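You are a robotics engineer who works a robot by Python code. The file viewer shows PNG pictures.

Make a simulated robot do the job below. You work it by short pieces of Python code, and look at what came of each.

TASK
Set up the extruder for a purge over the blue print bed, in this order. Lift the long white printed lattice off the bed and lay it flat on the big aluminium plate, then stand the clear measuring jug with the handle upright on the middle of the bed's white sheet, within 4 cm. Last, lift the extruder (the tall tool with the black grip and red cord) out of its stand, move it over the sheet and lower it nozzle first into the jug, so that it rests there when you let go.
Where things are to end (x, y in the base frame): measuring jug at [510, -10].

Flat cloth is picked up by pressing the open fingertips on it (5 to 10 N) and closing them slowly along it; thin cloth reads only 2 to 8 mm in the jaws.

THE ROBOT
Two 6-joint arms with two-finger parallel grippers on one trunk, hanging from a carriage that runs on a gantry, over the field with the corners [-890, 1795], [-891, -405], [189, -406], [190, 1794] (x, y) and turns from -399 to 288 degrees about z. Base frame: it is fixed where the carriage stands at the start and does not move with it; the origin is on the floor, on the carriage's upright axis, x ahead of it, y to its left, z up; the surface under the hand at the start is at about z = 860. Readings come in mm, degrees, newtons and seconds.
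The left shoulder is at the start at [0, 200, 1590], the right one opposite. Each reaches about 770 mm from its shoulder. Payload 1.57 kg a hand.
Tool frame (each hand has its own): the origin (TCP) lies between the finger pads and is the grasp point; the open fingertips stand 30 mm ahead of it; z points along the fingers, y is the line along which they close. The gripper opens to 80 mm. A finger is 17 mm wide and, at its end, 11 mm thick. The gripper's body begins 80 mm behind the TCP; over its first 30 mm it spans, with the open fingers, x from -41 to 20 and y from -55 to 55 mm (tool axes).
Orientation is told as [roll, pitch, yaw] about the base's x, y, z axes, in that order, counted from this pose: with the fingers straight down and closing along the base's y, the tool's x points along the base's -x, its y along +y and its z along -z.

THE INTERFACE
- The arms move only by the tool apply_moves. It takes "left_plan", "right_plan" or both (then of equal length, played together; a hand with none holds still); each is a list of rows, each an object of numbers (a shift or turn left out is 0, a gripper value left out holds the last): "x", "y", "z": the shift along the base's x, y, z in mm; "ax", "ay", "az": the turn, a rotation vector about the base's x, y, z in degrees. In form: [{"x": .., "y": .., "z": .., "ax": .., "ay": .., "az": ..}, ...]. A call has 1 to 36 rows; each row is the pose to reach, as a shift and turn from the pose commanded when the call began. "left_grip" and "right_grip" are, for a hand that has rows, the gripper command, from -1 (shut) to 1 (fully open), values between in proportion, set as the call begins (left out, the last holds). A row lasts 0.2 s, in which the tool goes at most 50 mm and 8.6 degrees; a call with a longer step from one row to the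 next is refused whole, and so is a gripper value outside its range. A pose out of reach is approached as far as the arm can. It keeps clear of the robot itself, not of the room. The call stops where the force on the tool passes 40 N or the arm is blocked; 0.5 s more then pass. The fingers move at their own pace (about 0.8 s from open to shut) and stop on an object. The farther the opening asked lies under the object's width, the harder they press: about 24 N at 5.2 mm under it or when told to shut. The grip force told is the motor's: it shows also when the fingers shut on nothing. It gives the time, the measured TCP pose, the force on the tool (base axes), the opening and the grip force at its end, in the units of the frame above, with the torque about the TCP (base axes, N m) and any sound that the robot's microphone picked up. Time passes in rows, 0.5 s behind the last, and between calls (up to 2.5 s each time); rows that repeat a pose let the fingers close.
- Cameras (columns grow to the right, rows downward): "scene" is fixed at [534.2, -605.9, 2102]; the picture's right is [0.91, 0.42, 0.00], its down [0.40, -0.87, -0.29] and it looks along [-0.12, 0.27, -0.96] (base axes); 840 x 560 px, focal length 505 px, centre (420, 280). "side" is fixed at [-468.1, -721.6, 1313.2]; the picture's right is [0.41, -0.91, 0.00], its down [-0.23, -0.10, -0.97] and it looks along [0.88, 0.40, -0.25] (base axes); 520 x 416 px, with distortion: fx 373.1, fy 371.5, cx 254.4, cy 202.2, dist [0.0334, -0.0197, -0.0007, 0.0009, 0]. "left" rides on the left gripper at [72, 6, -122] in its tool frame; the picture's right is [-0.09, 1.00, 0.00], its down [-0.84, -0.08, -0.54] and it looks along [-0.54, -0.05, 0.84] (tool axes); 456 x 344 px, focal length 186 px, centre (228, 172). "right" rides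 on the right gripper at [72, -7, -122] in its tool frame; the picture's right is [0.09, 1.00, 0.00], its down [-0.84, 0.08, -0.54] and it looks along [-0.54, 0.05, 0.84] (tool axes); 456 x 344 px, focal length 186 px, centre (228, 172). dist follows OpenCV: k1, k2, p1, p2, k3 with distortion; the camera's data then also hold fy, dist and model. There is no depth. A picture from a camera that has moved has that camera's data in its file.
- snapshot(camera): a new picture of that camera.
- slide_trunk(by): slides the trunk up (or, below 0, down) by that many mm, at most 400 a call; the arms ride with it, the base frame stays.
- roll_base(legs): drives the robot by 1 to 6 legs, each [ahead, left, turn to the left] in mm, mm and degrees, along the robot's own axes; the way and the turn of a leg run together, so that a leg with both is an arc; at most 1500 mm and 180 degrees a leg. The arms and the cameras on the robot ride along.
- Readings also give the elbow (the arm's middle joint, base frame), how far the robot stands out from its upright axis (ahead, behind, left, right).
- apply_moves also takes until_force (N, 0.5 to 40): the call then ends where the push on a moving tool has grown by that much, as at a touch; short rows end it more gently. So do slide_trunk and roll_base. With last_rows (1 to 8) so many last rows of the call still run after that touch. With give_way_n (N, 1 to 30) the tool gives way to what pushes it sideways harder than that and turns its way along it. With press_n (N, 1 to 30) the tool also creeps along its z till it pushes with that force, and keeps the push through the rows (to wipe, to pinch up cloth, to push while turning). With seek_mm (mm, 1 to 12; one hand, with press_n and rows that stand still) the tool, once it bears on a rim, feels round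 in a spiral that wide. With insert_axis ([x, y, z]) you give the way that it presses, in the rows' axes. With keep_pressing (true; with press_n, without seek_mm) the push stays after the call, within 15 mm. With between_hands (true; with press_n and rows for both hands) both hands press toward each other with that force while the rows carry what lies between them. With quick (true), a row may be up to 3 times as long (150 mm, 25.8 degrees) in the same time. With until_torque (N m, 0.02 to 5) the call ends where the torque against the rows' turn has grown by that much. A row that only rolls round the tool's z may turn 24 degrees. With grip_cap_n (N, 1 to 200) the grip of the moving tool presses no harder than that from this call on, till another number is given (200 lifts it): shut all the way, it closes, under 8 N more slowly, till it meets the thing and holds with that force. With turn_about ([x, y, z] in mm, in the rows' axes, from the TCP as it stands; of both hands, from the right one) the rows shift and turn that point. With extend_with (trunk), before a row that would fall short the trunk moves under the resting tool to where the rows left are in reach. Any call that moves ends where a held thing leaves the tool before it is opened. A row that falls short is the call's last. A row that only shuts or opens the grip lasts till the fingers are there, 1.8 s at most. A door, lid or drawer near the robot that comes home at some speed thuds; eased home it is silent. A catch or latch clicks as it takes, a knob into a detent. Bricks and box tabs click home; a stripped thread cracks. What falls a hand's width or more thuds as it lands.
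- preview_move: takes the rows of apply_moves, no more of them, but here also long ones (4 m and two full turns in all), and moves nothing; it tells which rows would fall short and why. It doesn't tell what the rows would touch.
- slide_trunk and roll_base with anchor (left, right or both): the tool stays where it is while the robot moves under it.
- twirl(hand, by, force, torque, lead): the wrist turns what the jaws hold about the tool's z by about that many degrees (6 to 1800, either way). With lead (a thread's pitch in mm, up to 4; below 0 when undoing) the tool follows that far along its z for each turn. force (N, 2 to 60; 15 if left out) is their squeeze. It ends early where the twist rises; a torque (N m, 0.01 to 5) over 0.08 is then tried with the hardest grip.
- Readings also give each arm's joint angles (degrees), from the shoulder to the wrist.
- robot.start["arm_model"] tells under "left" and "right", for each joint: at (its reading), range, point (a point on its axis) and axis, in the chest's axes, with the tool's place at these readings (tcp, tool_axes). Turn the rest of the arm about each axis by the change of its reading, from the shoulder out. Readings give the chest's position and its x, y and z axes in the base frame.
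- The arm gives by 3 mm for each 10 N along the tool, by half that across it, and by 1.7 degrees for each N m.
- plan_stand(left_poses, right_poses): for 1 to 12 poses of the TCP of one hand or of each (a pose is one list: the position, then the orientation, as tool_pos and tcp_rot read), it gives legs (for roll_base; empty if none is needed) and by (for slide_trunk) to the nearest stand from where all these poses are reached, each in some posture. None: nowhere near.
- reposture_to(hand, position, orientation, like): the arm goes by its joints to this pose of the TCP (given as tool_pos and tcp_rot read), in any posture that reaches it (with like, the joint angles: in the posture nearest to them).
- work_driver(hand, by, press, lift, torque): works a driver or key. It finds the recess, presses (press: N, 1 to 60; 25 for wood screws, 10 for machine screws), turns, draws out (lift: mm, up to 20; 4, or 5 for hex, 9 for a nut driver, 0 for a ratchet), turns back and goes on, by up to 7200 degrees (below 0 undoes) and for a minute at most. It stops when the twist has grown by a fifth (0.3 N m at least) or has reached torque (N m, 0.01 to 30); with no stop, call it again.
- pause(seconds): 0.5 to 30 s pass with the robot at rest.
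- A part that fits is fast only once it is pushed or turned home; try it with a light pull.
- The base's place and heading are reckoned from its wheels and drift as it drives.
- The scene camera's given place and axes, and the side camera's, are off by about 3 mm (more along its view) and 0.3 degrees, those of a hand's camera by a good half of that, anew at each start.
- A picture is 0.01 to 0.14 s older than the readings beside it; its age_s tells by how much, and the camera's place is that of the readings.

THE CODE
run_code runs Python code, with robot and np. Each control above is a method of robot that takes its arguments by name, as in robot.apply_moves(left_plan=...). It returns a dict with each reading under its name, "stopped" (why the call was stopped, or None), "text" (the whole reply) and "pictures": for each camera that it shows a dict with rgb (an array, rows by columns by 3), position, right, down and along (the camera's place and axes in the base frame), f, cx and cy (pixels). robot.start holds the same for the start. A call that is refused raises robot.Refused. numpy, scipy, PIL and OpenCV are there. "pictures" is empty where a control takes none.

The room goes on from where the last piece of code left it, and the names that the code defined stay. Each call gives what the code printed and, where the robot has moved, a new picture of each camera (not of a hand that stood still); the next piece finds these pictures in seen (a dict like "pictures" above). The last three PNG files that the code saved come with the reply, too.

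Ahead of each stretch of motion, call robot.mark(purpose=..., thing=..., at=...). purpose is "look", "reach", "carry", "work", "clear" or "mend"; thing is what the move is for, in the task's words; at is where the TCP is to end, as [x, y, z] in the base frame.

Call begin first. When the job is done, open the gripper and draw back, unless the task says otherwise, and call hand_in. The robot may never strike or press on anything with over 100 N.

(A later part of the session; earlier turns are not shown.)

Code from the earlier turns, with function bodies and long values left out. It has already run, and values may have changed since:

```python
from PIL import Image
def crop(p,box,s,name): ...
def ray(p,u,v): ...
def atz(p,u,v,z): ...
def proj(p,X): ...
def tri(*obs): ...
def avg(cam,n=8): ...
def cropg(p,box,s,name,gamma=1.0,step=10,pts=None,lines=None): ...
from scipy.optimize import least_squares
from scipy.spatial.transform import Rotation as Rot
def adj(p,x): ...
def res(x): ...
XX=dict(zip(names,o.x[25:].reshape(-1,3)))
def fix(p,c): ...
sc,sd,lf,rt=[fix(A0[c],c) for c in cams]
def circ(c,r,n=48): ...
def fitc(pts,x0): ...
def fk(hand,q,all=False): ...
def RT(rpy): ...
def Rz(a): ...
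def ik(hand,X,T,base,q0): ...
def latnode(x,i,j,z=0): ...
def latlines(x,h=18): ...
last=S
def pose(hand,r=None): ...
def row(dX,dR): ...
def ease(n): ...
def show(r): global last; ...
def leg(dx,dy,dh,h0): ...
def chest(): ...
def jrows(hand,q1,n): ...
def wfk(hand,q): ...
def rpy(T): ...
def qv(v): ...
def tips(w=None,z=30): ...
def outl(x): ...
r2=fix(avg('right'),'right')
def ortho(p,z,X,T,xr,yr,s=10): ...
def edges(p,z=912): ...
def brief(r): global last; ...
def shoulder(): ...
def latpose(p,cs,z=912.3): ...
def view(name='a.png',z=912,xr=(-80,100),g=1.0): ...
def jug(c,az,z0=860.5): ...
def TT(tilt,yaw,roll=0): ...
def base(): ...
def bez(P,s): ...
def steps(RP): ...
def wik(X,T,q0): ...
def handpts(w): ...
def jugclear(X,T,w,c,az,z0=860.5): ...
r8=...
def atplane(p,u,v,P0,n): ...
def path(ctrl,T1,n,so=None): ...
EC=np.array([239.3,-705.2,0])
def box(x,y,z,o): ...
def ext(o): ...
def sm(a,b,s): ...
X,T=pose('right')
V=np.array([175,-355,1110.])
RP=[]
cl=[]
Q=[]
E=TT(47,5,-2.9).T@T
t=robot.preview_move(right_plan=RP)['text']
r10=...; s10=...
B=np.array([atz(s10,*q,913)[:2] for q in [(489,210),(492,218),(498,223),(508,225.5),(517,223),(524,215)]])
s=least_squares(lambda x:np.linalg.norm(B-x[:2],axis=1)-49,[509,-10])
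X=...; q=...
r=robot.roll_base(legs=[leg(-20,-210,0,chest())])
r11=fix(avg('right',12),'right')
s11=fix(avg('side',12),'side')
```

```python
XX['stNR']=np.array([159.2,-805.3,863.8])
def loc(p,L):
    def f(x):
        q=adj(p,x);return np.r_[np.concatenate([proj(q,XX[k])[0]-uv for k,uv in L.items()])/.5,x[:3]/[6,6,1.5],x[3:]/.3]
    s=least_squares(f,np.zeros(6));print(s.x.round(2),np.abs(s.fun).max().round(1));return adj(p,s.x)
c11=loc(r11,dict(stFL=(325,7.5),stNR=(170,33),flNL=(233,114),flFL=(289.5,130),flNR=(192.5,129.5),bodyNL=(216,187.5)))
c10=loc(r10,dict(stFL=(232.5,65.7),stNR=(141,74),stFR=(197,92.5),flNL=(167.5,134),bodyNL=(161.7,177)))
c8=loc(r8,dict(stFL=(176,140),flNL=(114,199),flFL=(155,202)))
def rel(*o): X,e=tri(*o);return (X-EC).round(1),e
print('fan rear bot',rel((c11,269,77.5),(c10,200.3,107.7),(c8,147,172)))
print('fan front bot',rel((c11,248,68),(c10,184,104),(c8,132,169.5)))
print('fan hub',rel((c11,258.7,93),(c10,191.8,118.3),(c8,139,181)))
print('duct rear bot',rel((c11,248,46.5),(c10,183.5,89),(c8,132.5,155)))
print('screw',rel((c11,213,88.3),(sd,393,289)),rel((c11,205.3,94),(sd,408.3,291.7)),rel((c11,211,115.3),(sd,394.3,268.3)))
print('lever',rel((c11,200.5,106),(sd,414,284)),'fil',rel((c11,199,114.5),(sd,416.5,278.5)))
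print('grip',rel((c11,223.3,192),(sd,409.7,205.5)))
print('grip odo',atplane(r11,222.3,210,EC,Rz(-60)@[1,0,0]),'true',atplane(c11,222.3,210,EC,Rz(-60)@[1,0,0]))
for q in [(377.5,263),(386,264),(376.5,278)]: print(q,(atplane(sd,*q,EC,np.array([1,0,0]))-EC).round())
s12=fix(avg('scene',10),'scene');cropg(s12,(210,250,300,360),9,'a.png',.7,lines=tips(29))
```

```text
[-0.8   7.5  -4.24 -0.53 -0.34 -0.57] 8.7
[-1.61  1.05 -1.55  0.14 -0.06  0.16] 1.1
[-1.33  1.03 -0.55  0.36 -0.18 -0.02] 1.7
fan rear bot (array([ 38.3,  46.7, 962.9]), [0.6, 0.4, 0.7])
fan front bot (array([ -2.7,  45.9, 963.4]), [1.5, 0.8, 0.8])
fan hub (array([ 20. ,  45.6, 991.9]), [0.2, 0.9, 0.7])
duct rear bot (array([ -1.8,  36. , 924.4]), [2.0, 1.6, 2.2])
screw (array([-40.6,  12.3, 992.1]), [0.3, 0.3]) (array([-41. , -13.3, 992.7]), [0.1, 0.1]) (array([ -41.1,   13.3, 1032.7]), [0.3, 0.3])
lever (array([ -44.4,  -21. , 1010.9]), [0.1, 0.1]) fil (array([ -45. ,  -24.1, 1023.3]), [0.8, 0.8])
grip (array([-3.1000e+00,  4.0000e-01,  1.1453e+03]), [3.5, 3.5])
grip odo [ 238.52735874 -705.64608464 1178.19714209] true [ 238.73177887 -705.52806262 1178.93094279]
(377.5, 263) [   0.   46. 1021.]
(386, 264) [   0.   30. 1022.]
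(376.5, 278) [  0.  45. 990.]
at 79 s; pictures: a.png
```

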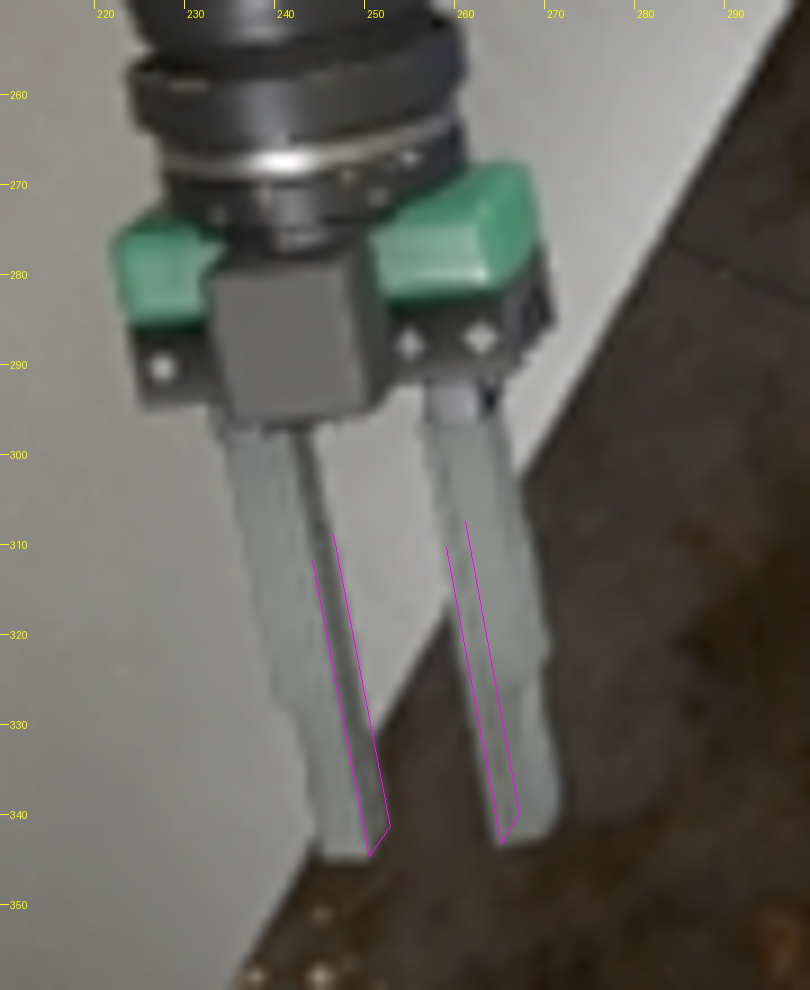

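```python
X,T=pose('right');GE=np.array([239.0,-706.0,1218]);TE=TT(90,-50);a=TE[:,2]
RP=path([[150,-570,1185],GE-115*a+[0,0,4],GE-60*a,GE],TE,14,so=lambda s:sm(-.3,.75,s)*1.248-.248)
for w in RP:
    Xk=X+[w['x'],w['y'],w['z']];Tk=Rot.from_rotvec(np.radians([w['ax'],w['ay'],w['az']])).as_matrix()@T
    Pk=handpts(72)@Tk.T+Xk-EC;print(Xk.round(),np.linalg.norm(np.maximum(np.abs(Pk-[-8,0,1090])-[52,47,46],0),axis=1).min().round(),end='; ')
t=robot.preview_move(right_plan=RP)['text'];print(t,steps(RP))
if t.startswith('every'):
    robot.mark(purpose='reach',thing='extruder',at=[239,-706,1218])
    r=robot.apply_moves(right_plan=RP,right_grip=0.8);brief(r)
    s11=fix(avg('side',8),'side');cropg(s11,(320,125,460,230),7,'a.png',.7)
    s12=fix(avg('scene',8),'scene');cropg(s12,(190,340,290,450),8,'b.png',.7)
```

```text
[ 154. -565. 1119.] 64.0; [ 154. -568. 1133.] 61.0; [ 154. -573. 1150.] 56.0; [ 156. -580. 1166.] 54.0; [ 160. -591. 1182.] 50.0; [ 166. -604. 1195.] 52.0; [ 174. -619. 1204.] 59.0; [ 184. -634. 1211.] 65.0; [ 194. -650. 1215.] 70.0; [ 205. -665. 1217.] 73.0; [ 216. -679. 1218.] 67.0; [ 226. -690. 1218.] 53.0; [ 234. -700. 1218.] 41.0; [ 239. -706. 1218.] 34.0; every row is in reach (np.float64(19.5), np.float64(5.2))
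stopped None | pos [236.3, -707.7, 1217.3] [23.6, -89.8, -73.9] | F [0.3, 0.2, -0.8] None M [0.01, 0.02, 0.0] | w 72.3 0.0 | q [90.6, 13.5, 0.0, 76.3, 90.1, -20.3, -90.1] | chest [-86.4, -26.9, 1539.3]
>> stops so far: 1, the hardest at 57 N
at 83 s; pictures: scene, right, side, a.png, b.png
```

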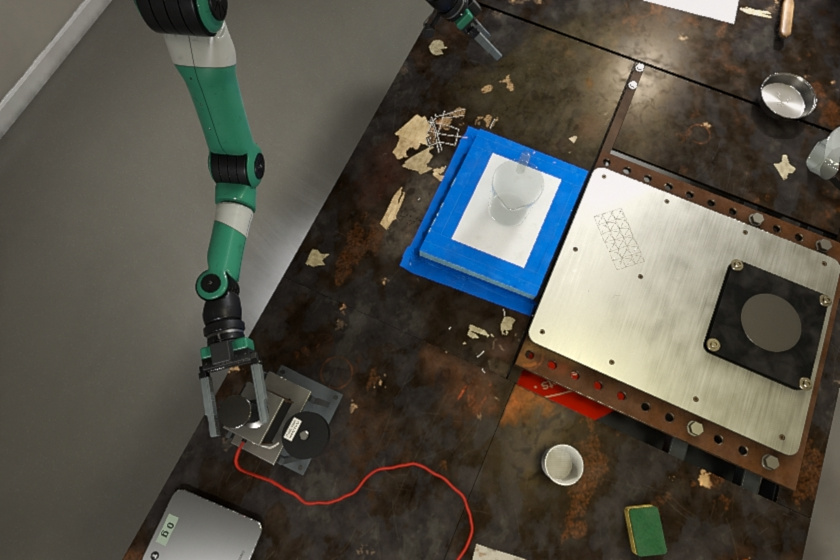

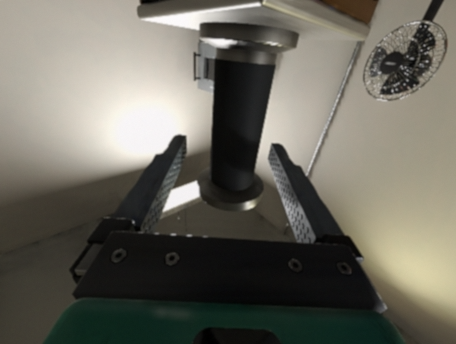

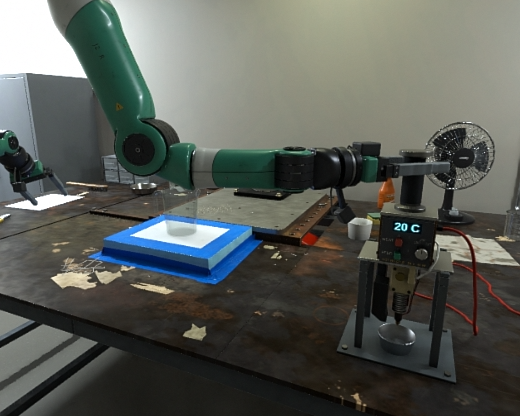

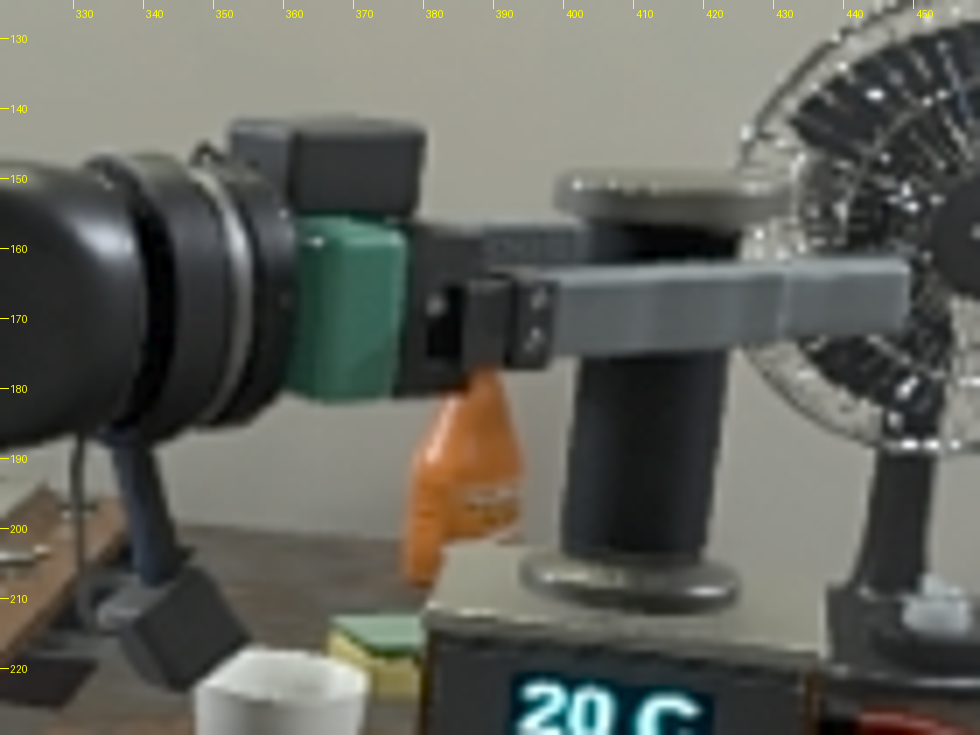

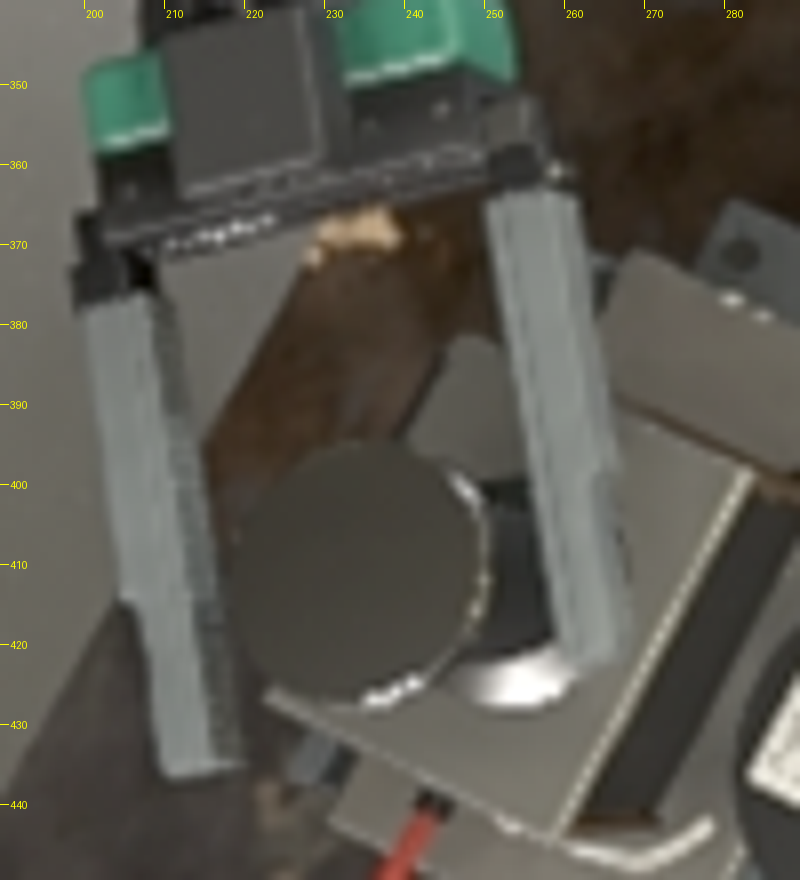

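```python
r12=fix(avg('right',8),'right');X,T=pose('right')
def toolcam(p):
    q=dict(p);B=np.array([r2[k] for k in('right','down','along')])
    X2=np.array([474.3,14.0,1028.4]);T2=RT([0.2,-0.1,-42.0])
    q['position']=T2.T@(r2['position']-X2)
    for k,b in zip(('right','down','along'),B): q[k]=T2.T@b
    return q
tc=toolcam(r12);print(tc['position'])
def gripaxis(p):
    g=p['rgb'].astype(float).mean(2);out=[];tc=toolcam(p)
    for v in (100,115,130,145):
        pr=g[v,195:285];dk=np.where(pr<(pr.min()+np.median(g[v,198:206]))/2)[0];dk=dk[(dk>8)];k=np.split(dk,np.where(np.diff(dk)>1)[0]+1)[0]
        a,b=195+k[0]-.5,195+k[-1]+.5;Pa=atplane(tc,a,v,[0,0,0],[0,0,1]);Pb=atplane(tc,b,v,[0,0,0],[0,0,1]);out.append(np.r_[(Pa+Pb)[:2]/2,np.linalg.norm(Pa-Pb)].round(1))
    return out
print(gripaxis(r12))
ring=lambda x,y,z,r:[[x,y+r*np.cos(t),z+r*np.sin(t)] for t in np.linspace(0,6.3,40)]
cropg(tc,(150,10,320,230),5,'a.png',.6,lines=[ring(-14.5,5.5,-2,27),ring(76,5.5,-2,26)]+[[[x,s*37.4,z] for x,z in[(8.5,-40),(8.5,30),(-8.5,30),(-8.5,-40)]] for s in(-1,1)])
```

```text
[  71.15017648   -6.90234369 -122.296833  ]
[array([46.7,  3.1, 34.5]), array([37.4,  3.4, 34. ]), array([27.1,  3.3, 34.2]), array([15.9,  3.2, 34.4])]
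at 83 s; pictures: a.png
```

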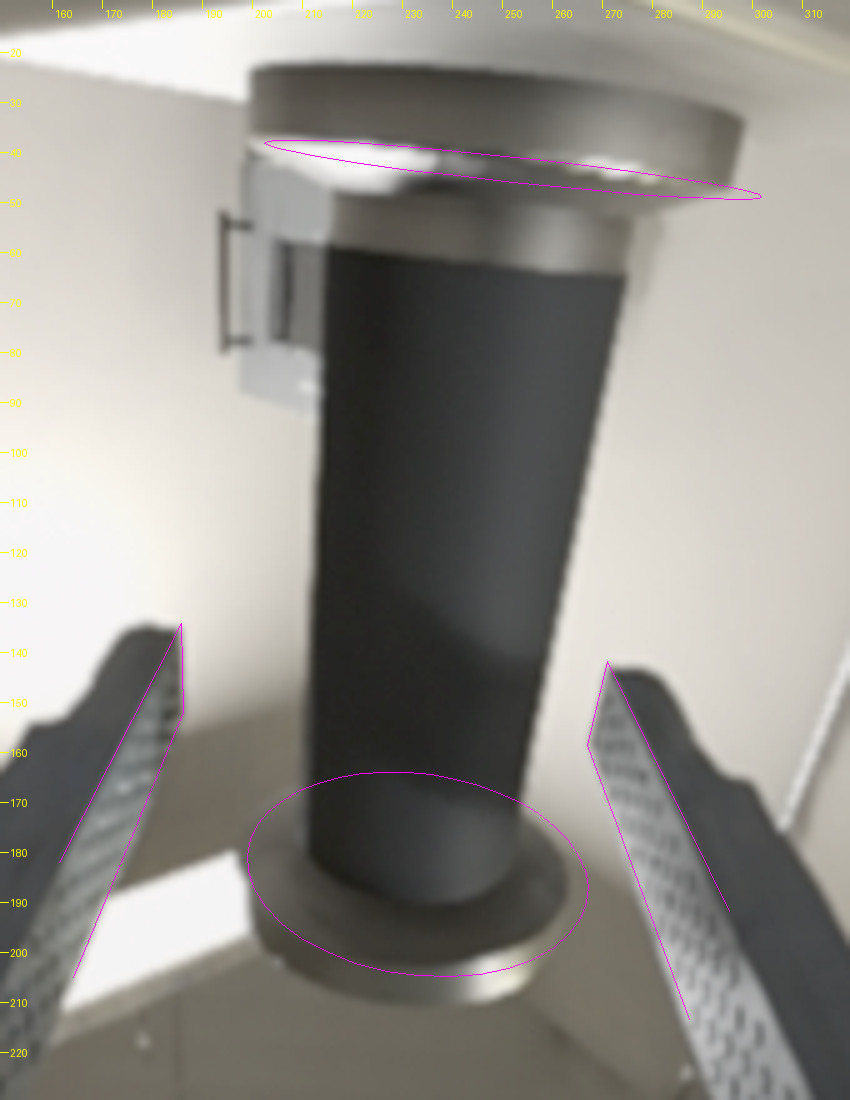

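```python
d=3.3*T[:,1]+np.array([0,0,2.5]);w=row(d,np.eye(3))
r=robot.apply_moves(right_plan=[w]*4,right_grip=-1);brief(r)
XE0,TE0=pose('right');e0=fix(avg('right',6),'right');print(gripaxis(e0))
if 28<r['right_gripper_width']<38 and r['right_finger_force']>15:
    robot.mark(purpose='carry',thing='extruder',at=[509,-25,1234])
    r=robot.apply_moves(right_plan=[dict(z=z) for z in(3,8,15,21,25)]);brief(r)
    X,T=pose('right');print('hand turn',np.degrees(Rot.from_matrix(T@TE0.T).as_rotvec()).round(2))
    e1=fix(avg('right',6),'right');print(gripaxis(e1))
    s11=fix(avg('side',8),'side');cropg(s11,(330,115,480,365),4.5,'a.png',.6)
```

```text
stopped None | pos [241.2, -705.5, 1219.8] [7.3, -89.8, -57.5] | F [1.2, -2.1, 0.2] [0.75, -1.79, 0.05] M [0.13, 0.11, -0.03] | w 34.8 23.7 | q [89.9, 13.3, 0.0, 77.2, 87.8, -19.6, -87.7] | chest [-86.4, -27.0, 1539.2]
>> stops so far: 1, the hardest at 57 N
[array([46.5,  0. , 34.5]), array([37.1,  0.1, 34. ]), array([26.8, -0.1, 34.2]), array([14.9, -8.3, 17.2])]
stopped None | pos [240.7, -703.7, 1244.1] [-0.2, -89.8, -50.1] | F [0.1, -0.1, -13.5] None M [0.0, 0.05, -0.02] | w 34.8 24.0 | q [89.9, 12.8, 0.0, 84.1, 70.9, -20.8, -69.8] | chest [-88.2, -27.0, 1540.2]
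>> stops so far: 1, the hardest at 57 N
hand turn [-0.02  0.02 -0.1 ]
[array([46.5,  0. , 34.5]), array([37.1,  0.1, 34. ]), array([26.8, -0.1, 34.2]), array([14.9, -8.3, 17.2])]
at 85 s; pictures: scene, right, side, a.png
```

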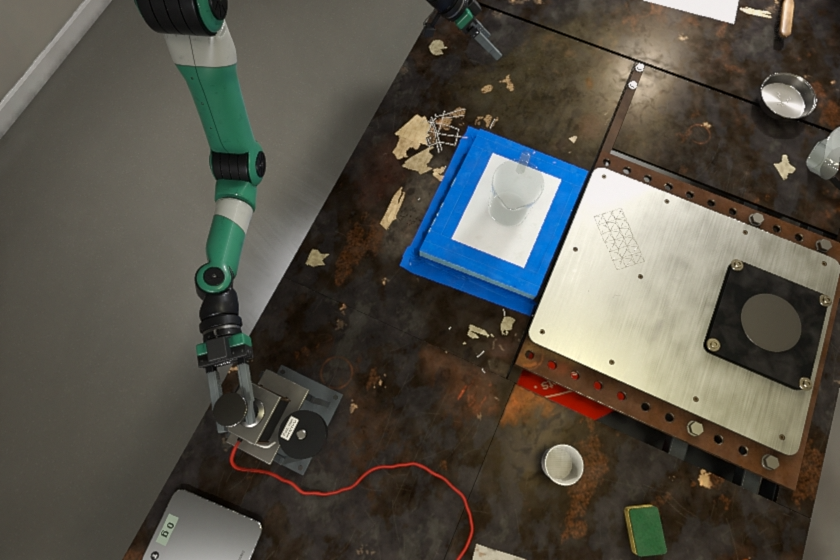

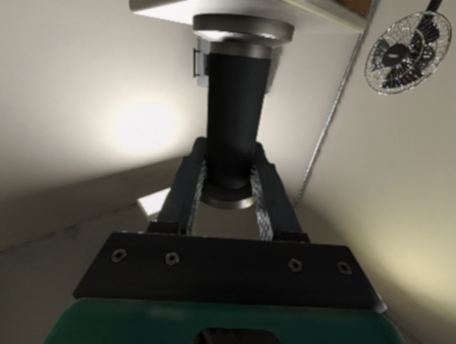

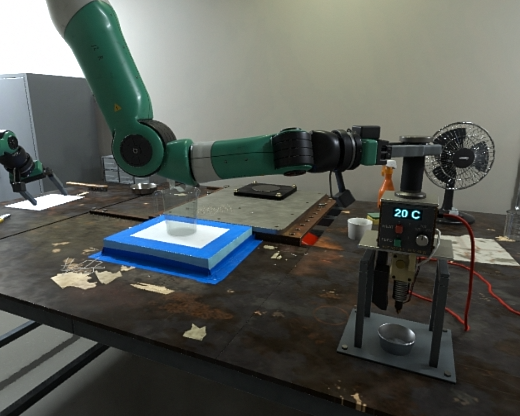

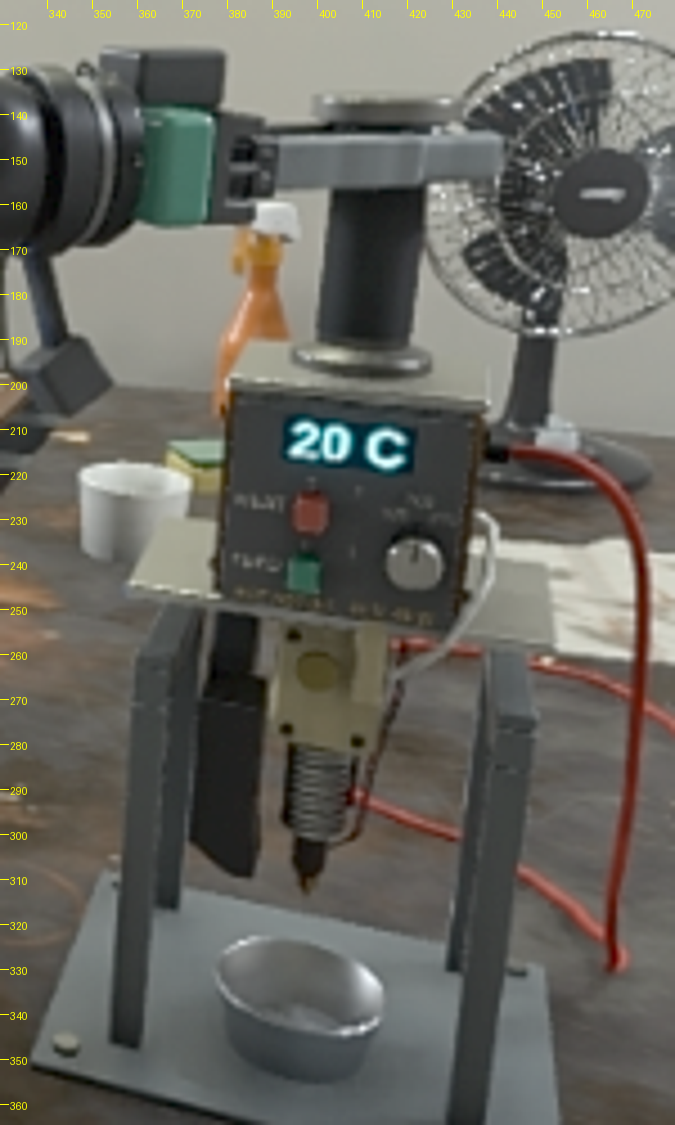

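```python
RP=[dict(z=float(148*s),x=float(4*s)) for s in ease(11)]
t=robot.preview_move(right_plan=RP)['text'];print(t)
r=robot.apply_moves(right_plan=RP);brief(r)
X,T=pose('right');print('hand turn',np.degrees(Rot.from_matrix(T@TE0.T).as_rotvec()).round(2))
e1=fix(avg('right',6),'right');print(gripaxis(e1))
sA=fix(avg('side',12),'side');XA,TA=pose('right');cropg(sA,(345,140,470,275),8,'a.png',.6)
```

```text
every row is in reach
stopped None | pos [246.3, -704.9, 1392.4] [149.2, -89.7, 160.7] | F [0.5, -0.1, -13.4] None M [0.03, 0.08, -0.02] | w 34.8 24.2 | q [89.2, 20.5, 0.0, 109.3, 28.6, -43.2, -21.4] | chest [-88.2, -26.9, 1540.2]
>> stops so far: 1, the hardest at 57 N
hand turn [-0.27 -0.39  0.1 ]
[array([46.5,  0. , 34.5]), array([37.1,  0.1, 34. ]), array([26.8, -0.1, 34.2]), array([14.8, -8.6, 17.9])]
at 88 s; pictures: scene, right, side, a.png
```

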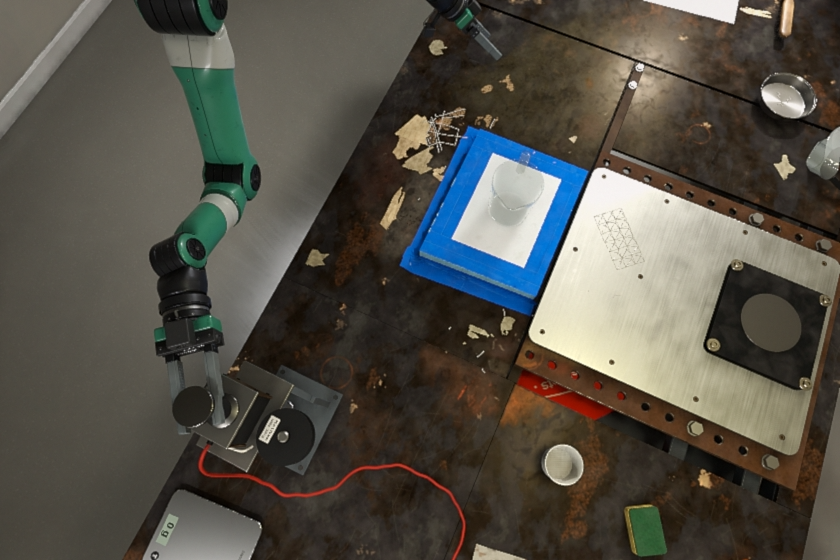

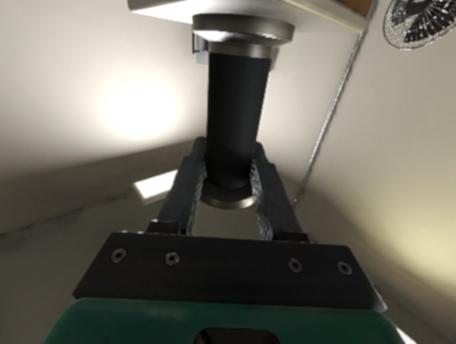

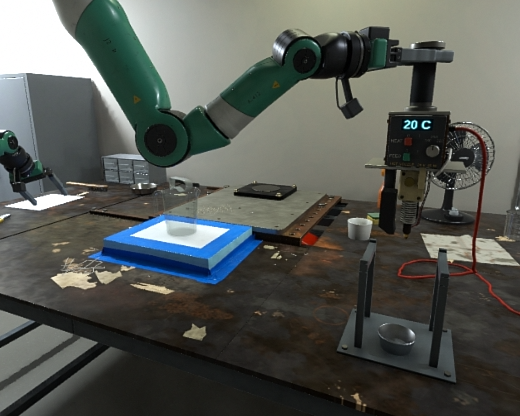

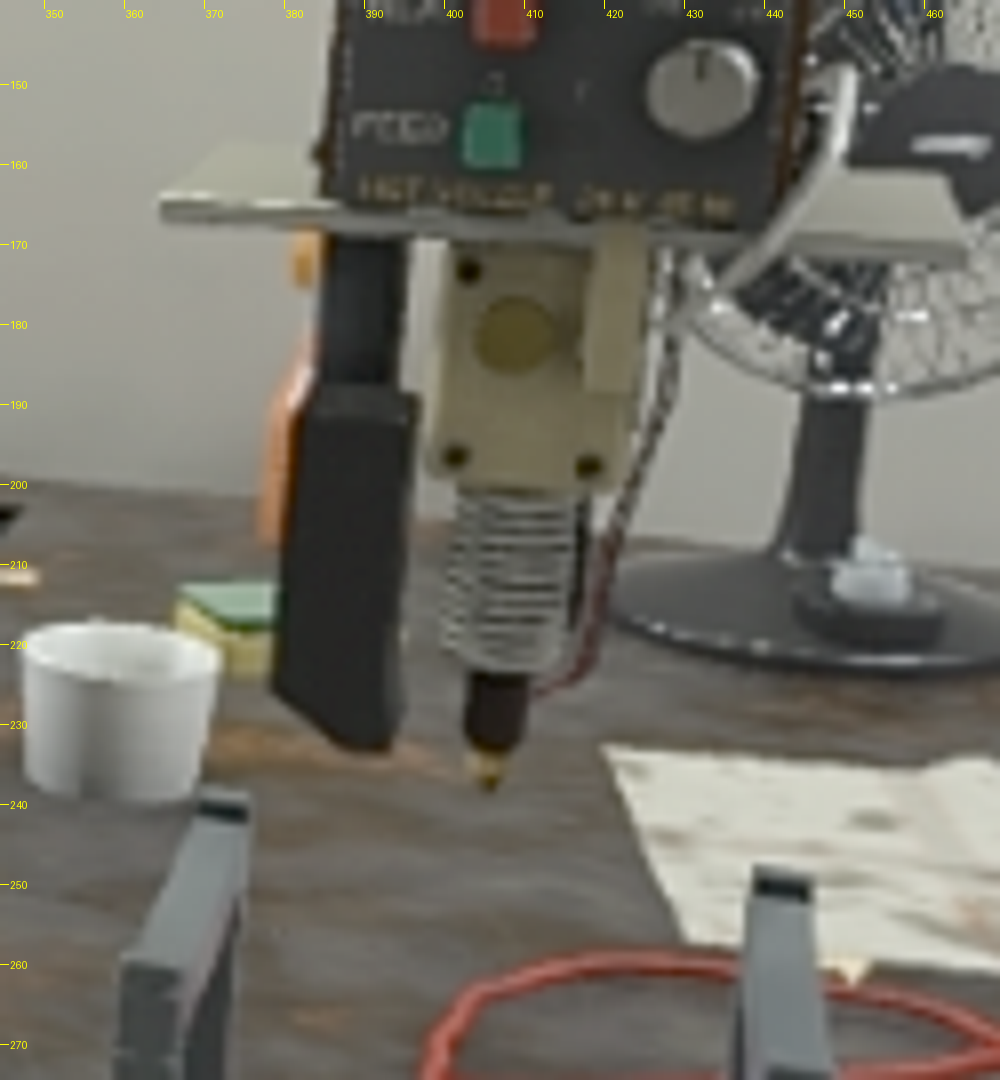

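```python
X,T=pose('right');TF=Rz(55)@TE0;XF=np.array([519,-18.5,1390.])
RP=path([[420,-700,1400],[600,-520,1400],[545,-200,1395],XF],TF,32)
t=robot.preview_move(right_plan=RP)['text'];print(t,steps(RP))
q=np.array(last['right_joint angles']);Q=[]
for w in RP:
    q,_=wik(X+[w['x'],w['y'],w['z']],Rot.from_rotvec(np.radians([w['ax'],w['ay'],w['az']])).as_matrix()@T,q);Q.append(q)
print(np.min(Q,0).round(),np.max(Q,0).round())
if t.startswith('every'):
    robot.mark(purpose='carry',thing='extruder',at=[519,-18,1234])
    r=robot.apply_moves(right_plan=RP);brief(r)
    X,T=pose('right');print('hand turn',np.degrees(Rot.from_matrix(T@TF.T).as_rotvec()).round(2))
    e1=fix(avg('right',6),'right');print(np.abs(e1['rgb'].astype(float)-e0['rgb'])[20:200,215:255].mean())
```

```text
every row is in reach (np.float64(37.8), np.float64(2.3))
[-10.  21.   0.  98. -37. -44. -21.] [ 88.  28.   0. 110.  28. -37.  29.]
stopped None | pos [517.0, -18.3, 1390.8] [-28.0, -89.4, 33.0] | F [0.0, -0.2, -12.8] None M [-0.06, 0.03, 0.0] | w 34.8 24.7 | q [-9.5, 23.8, 0.0, 104.1, -36.3, -44.5, 27.6] | chest [-87.5, -26.8, 1538.9]
>> stops so far: 1, the hardest at 57 N
hand turn [-0.33  0.3   0.2 ]
13.516990740740741
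at 96 s; pictures: scene, right, side
```

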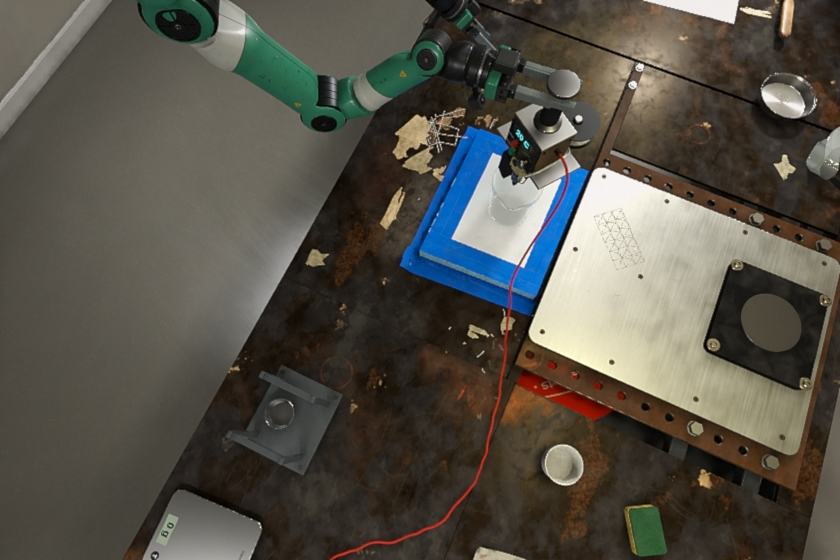

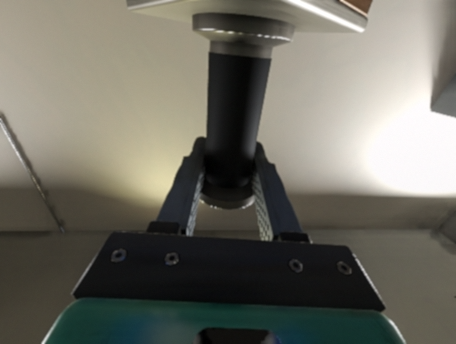

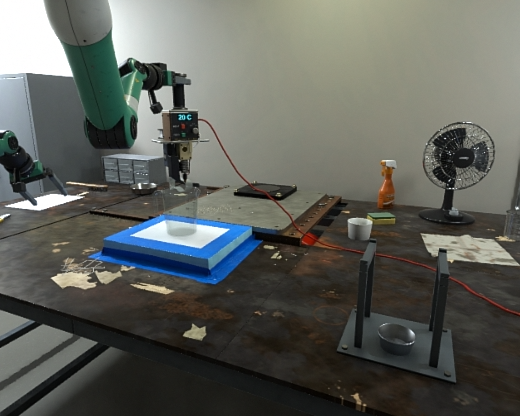

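```python
def eworld(P,X,T): return (np.array(P,float)-[0,0,1219.8])@(T@TE0.T).T+X
Z3=np.zeros(3)
def emodel(): return box((-43,57),(-78,78),(1039.5,1044.5),Z3)[1:2]+box((-41,33),(-45,45),(1044.5,1134.5),Z3)[1:2]+[circ([0,0,1240],26)]+box((-38,-2),(21,46),(935,1003),Z3)+box((-2,38),(30,46),(963,1039),Z3)[:1]+[[[-22,0,912],[-22,0,940]]]
def elines(X,T): return [eworld(L,X,T) for L in emodel()]
sB=fix(avg('side',16),'side');cB=fix(avg('scene',16),'scene');X,T=pose('right')
cropg(sB,(145,65,225,205),8,'a.png',.7)
cropg(cB,(480,60,610,230),6.5,'b.png',.7)
cropg(sB,(145,65,225,205),7,'t1.png',.7,lines=elines(X,T)+[circ([506.6,-12.9,1054.5],60.4)])
cropg(cB,(480,60,610,230),5.75,'t2.png',.7,lines=elines(X,T)+[circ([506.6,-12.9,1054.5],60.4)])
def side_by(a,b,n):
    A,B=Image.open(a),Image.open(b);im=Image.new('RGB',(A.width+B.width,max(A.height,B.height)));im.paste(A,(0,0));im.paste(B,(A.width,0));im.save(n)
    import os;os.remove(a);os.remove(b)
side_by('t1.png','t2.png','c.png')
```

```text
at 96 s; pictures: a.png, b.png, c.png
```

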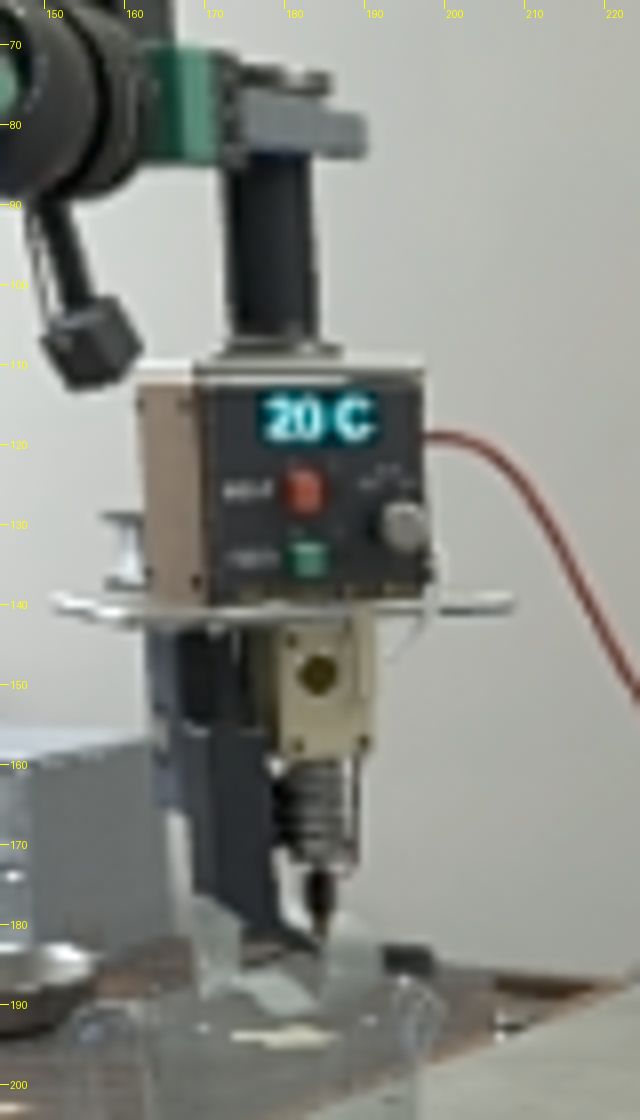

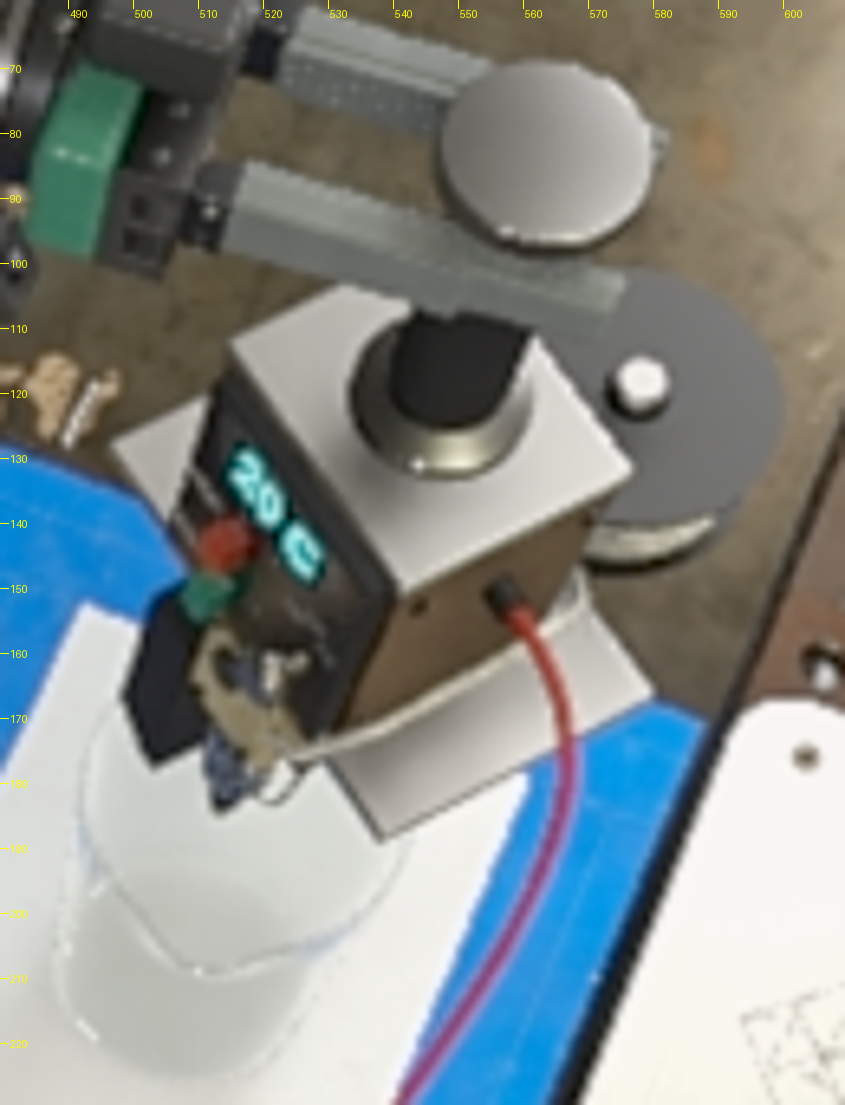

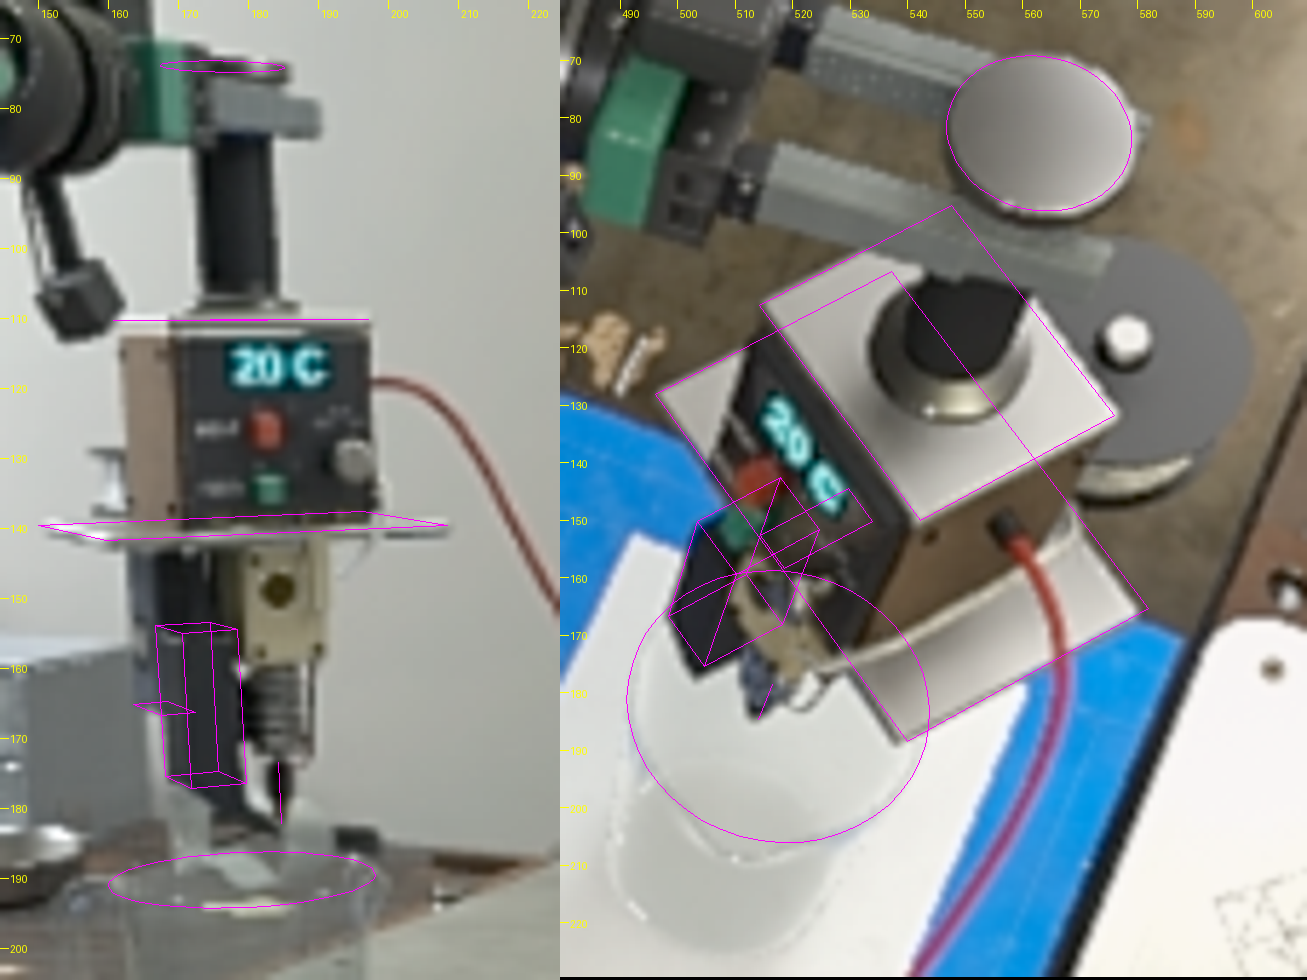

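```python
JF=np.array([506.6,-12.9])
CN=np.array([[38,46,963],[-38,46,935],[-42,-19,986],[30,-19,986],[-44,-21,1010]])
def radii(X,T): return np.linalg.norm(eworld(CN,X,T)[:,:2]-JF,axis=1).round(1)
print('now',radii(X,T),eworld([[-2,13,970]],X,T).round(1))
Xd=np.r_[JF,0]-eworld([[-2,13.5,970]],np.zeros(3),TF)[0]*[1,1,0];Xd[2]=1345;print(Xd,radii(Xd,TF))
RP=path([Xd+[0,0,25],Xd],TF,5)
r=robot.apply_moves(right_plan=RP);brief(r)
X,T=pose('right');print(radii(X,T),eworld([[-2,13.5,970]],X,T).round(1))
sB=fix(avg('side',10),'side');cB=fix(avg('scene',10),'scene')
def both(n='c.png',lines=True):
    sB=fix(avg('side',12),'side');cB=fix(avg('scene',12),'scene');X,T=pose('right');L=(elines(X,T)+[circ([506.6,-12.9,1054.5],60.4),circ([506.6,-12.9,912],49.5)]) if lines else None
    cropg(sB,(145,105,225,245),7,'t1.png',.7,lines=L);cropg(cB,(480,100,590,235),7,'t2.png',.9,lines=L);side_by('t1.png','t2.png',n);return sB,cB
both()
```

```text
now [51.  52.  52.1 42.5 54.8] [[ 503.9  -14.  1141. ]]
[ 518.80570547  -19.0049778  1345.        ] [51.5 48.5 51.5 45.6 54.4]
stopped None | pos [517.4, -19.3, 1345.8] [4.7, -89.5, 0.3] | F [-0.4, 0.0, -13.0] None M [-0.12, -0.02, -0.04] | w 34.8 25.0 | q [-9.3, 20.4, 0.0, 97.7, -43.4, -37.0, 37.4] | chest [-87.6, -26.9, 1538.8]
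>> stops so far: 1, the hardest at 57 N
[51.4 51.4 51.8 42.9 54.6] [[ 503.9  -13.3 1096.1]]
at 97 s; pictures: scene, right, side, c.png
```

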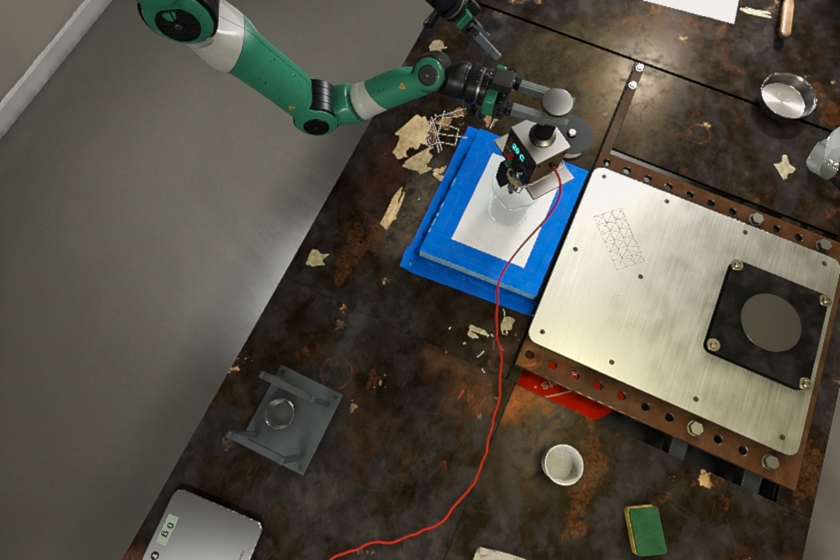

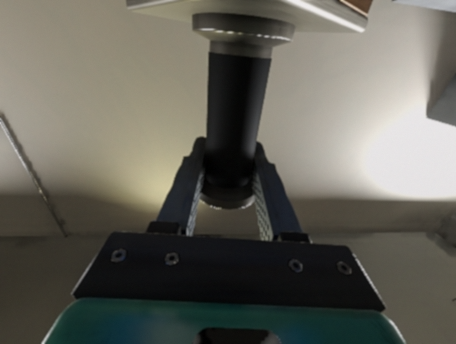

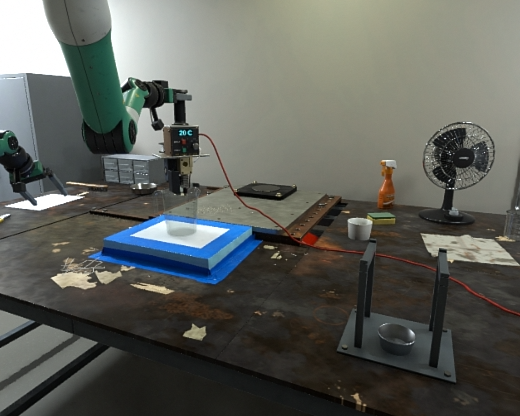

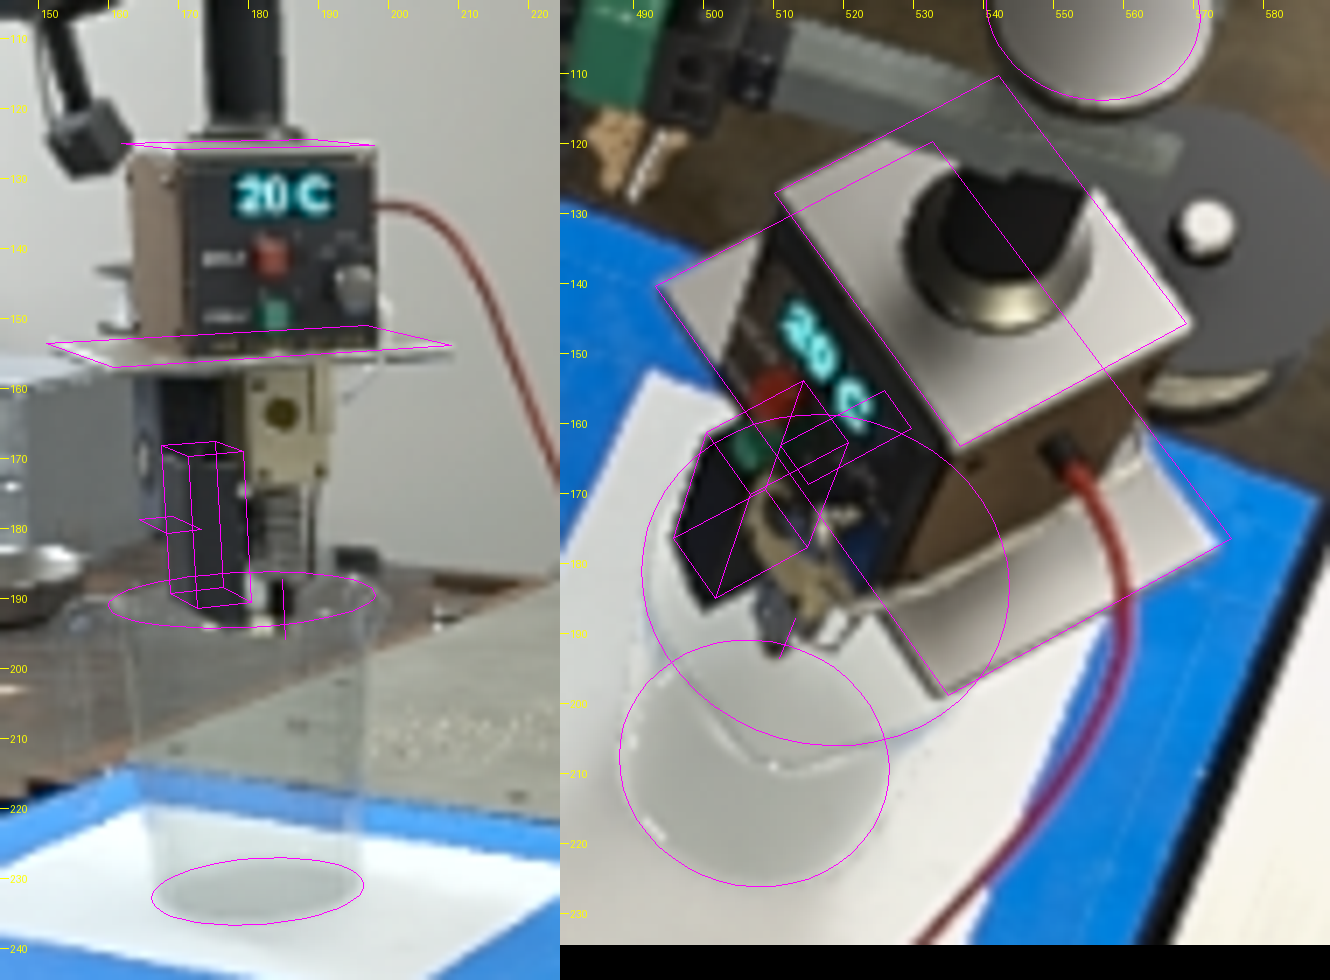

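```python
RP=[dict(x=min(2.2,0.6*k),y=0.3,z=-4.9*k) for k in range(1,25)]
r=robot.apply_moves(right_plan=RP,until_force=7);brief(r)
X,T=pose('right');print(radii(X,T),eworld([[-2,13.5,970]],X,T).round(1),np.degrees(Rot.from_matrix(T@TF.T).as_rotvec()).round(2))
both();both('b.png',False)
```

```text
stopped stopped in row 24 (right hand): the force on the tool changed by as much as was asked; the commanded pose now lies on the row's line, as far along as the tool got | pos [520.9, -17.5, 1241.9] [-15.9, -89.1, 20.8] | F [-0.3, 0.7, -7.4] None M [-0.27, -0.05, -0.01] | w 34.6 24.2 | q [-9.4, 18.1, 0.0, 76.0, -79.2, -24.9, 78.3] | chest [-87.3, -26.9, 1538.7]
>> stops so far: 1, the hardest at 57 N
>> stopped in row 24 (right hand): the force on the tool changed by as much as was asked; the commanded pose now lies on the row's line, as far along as the tool got
[51.6 49.6 51.4 45.1 54.1] [[505.9 -12.8 992.2]] [-0.33  0.64  0.1 ]
at 102 s; pictures: scene, right, side, c.png, b.png
```

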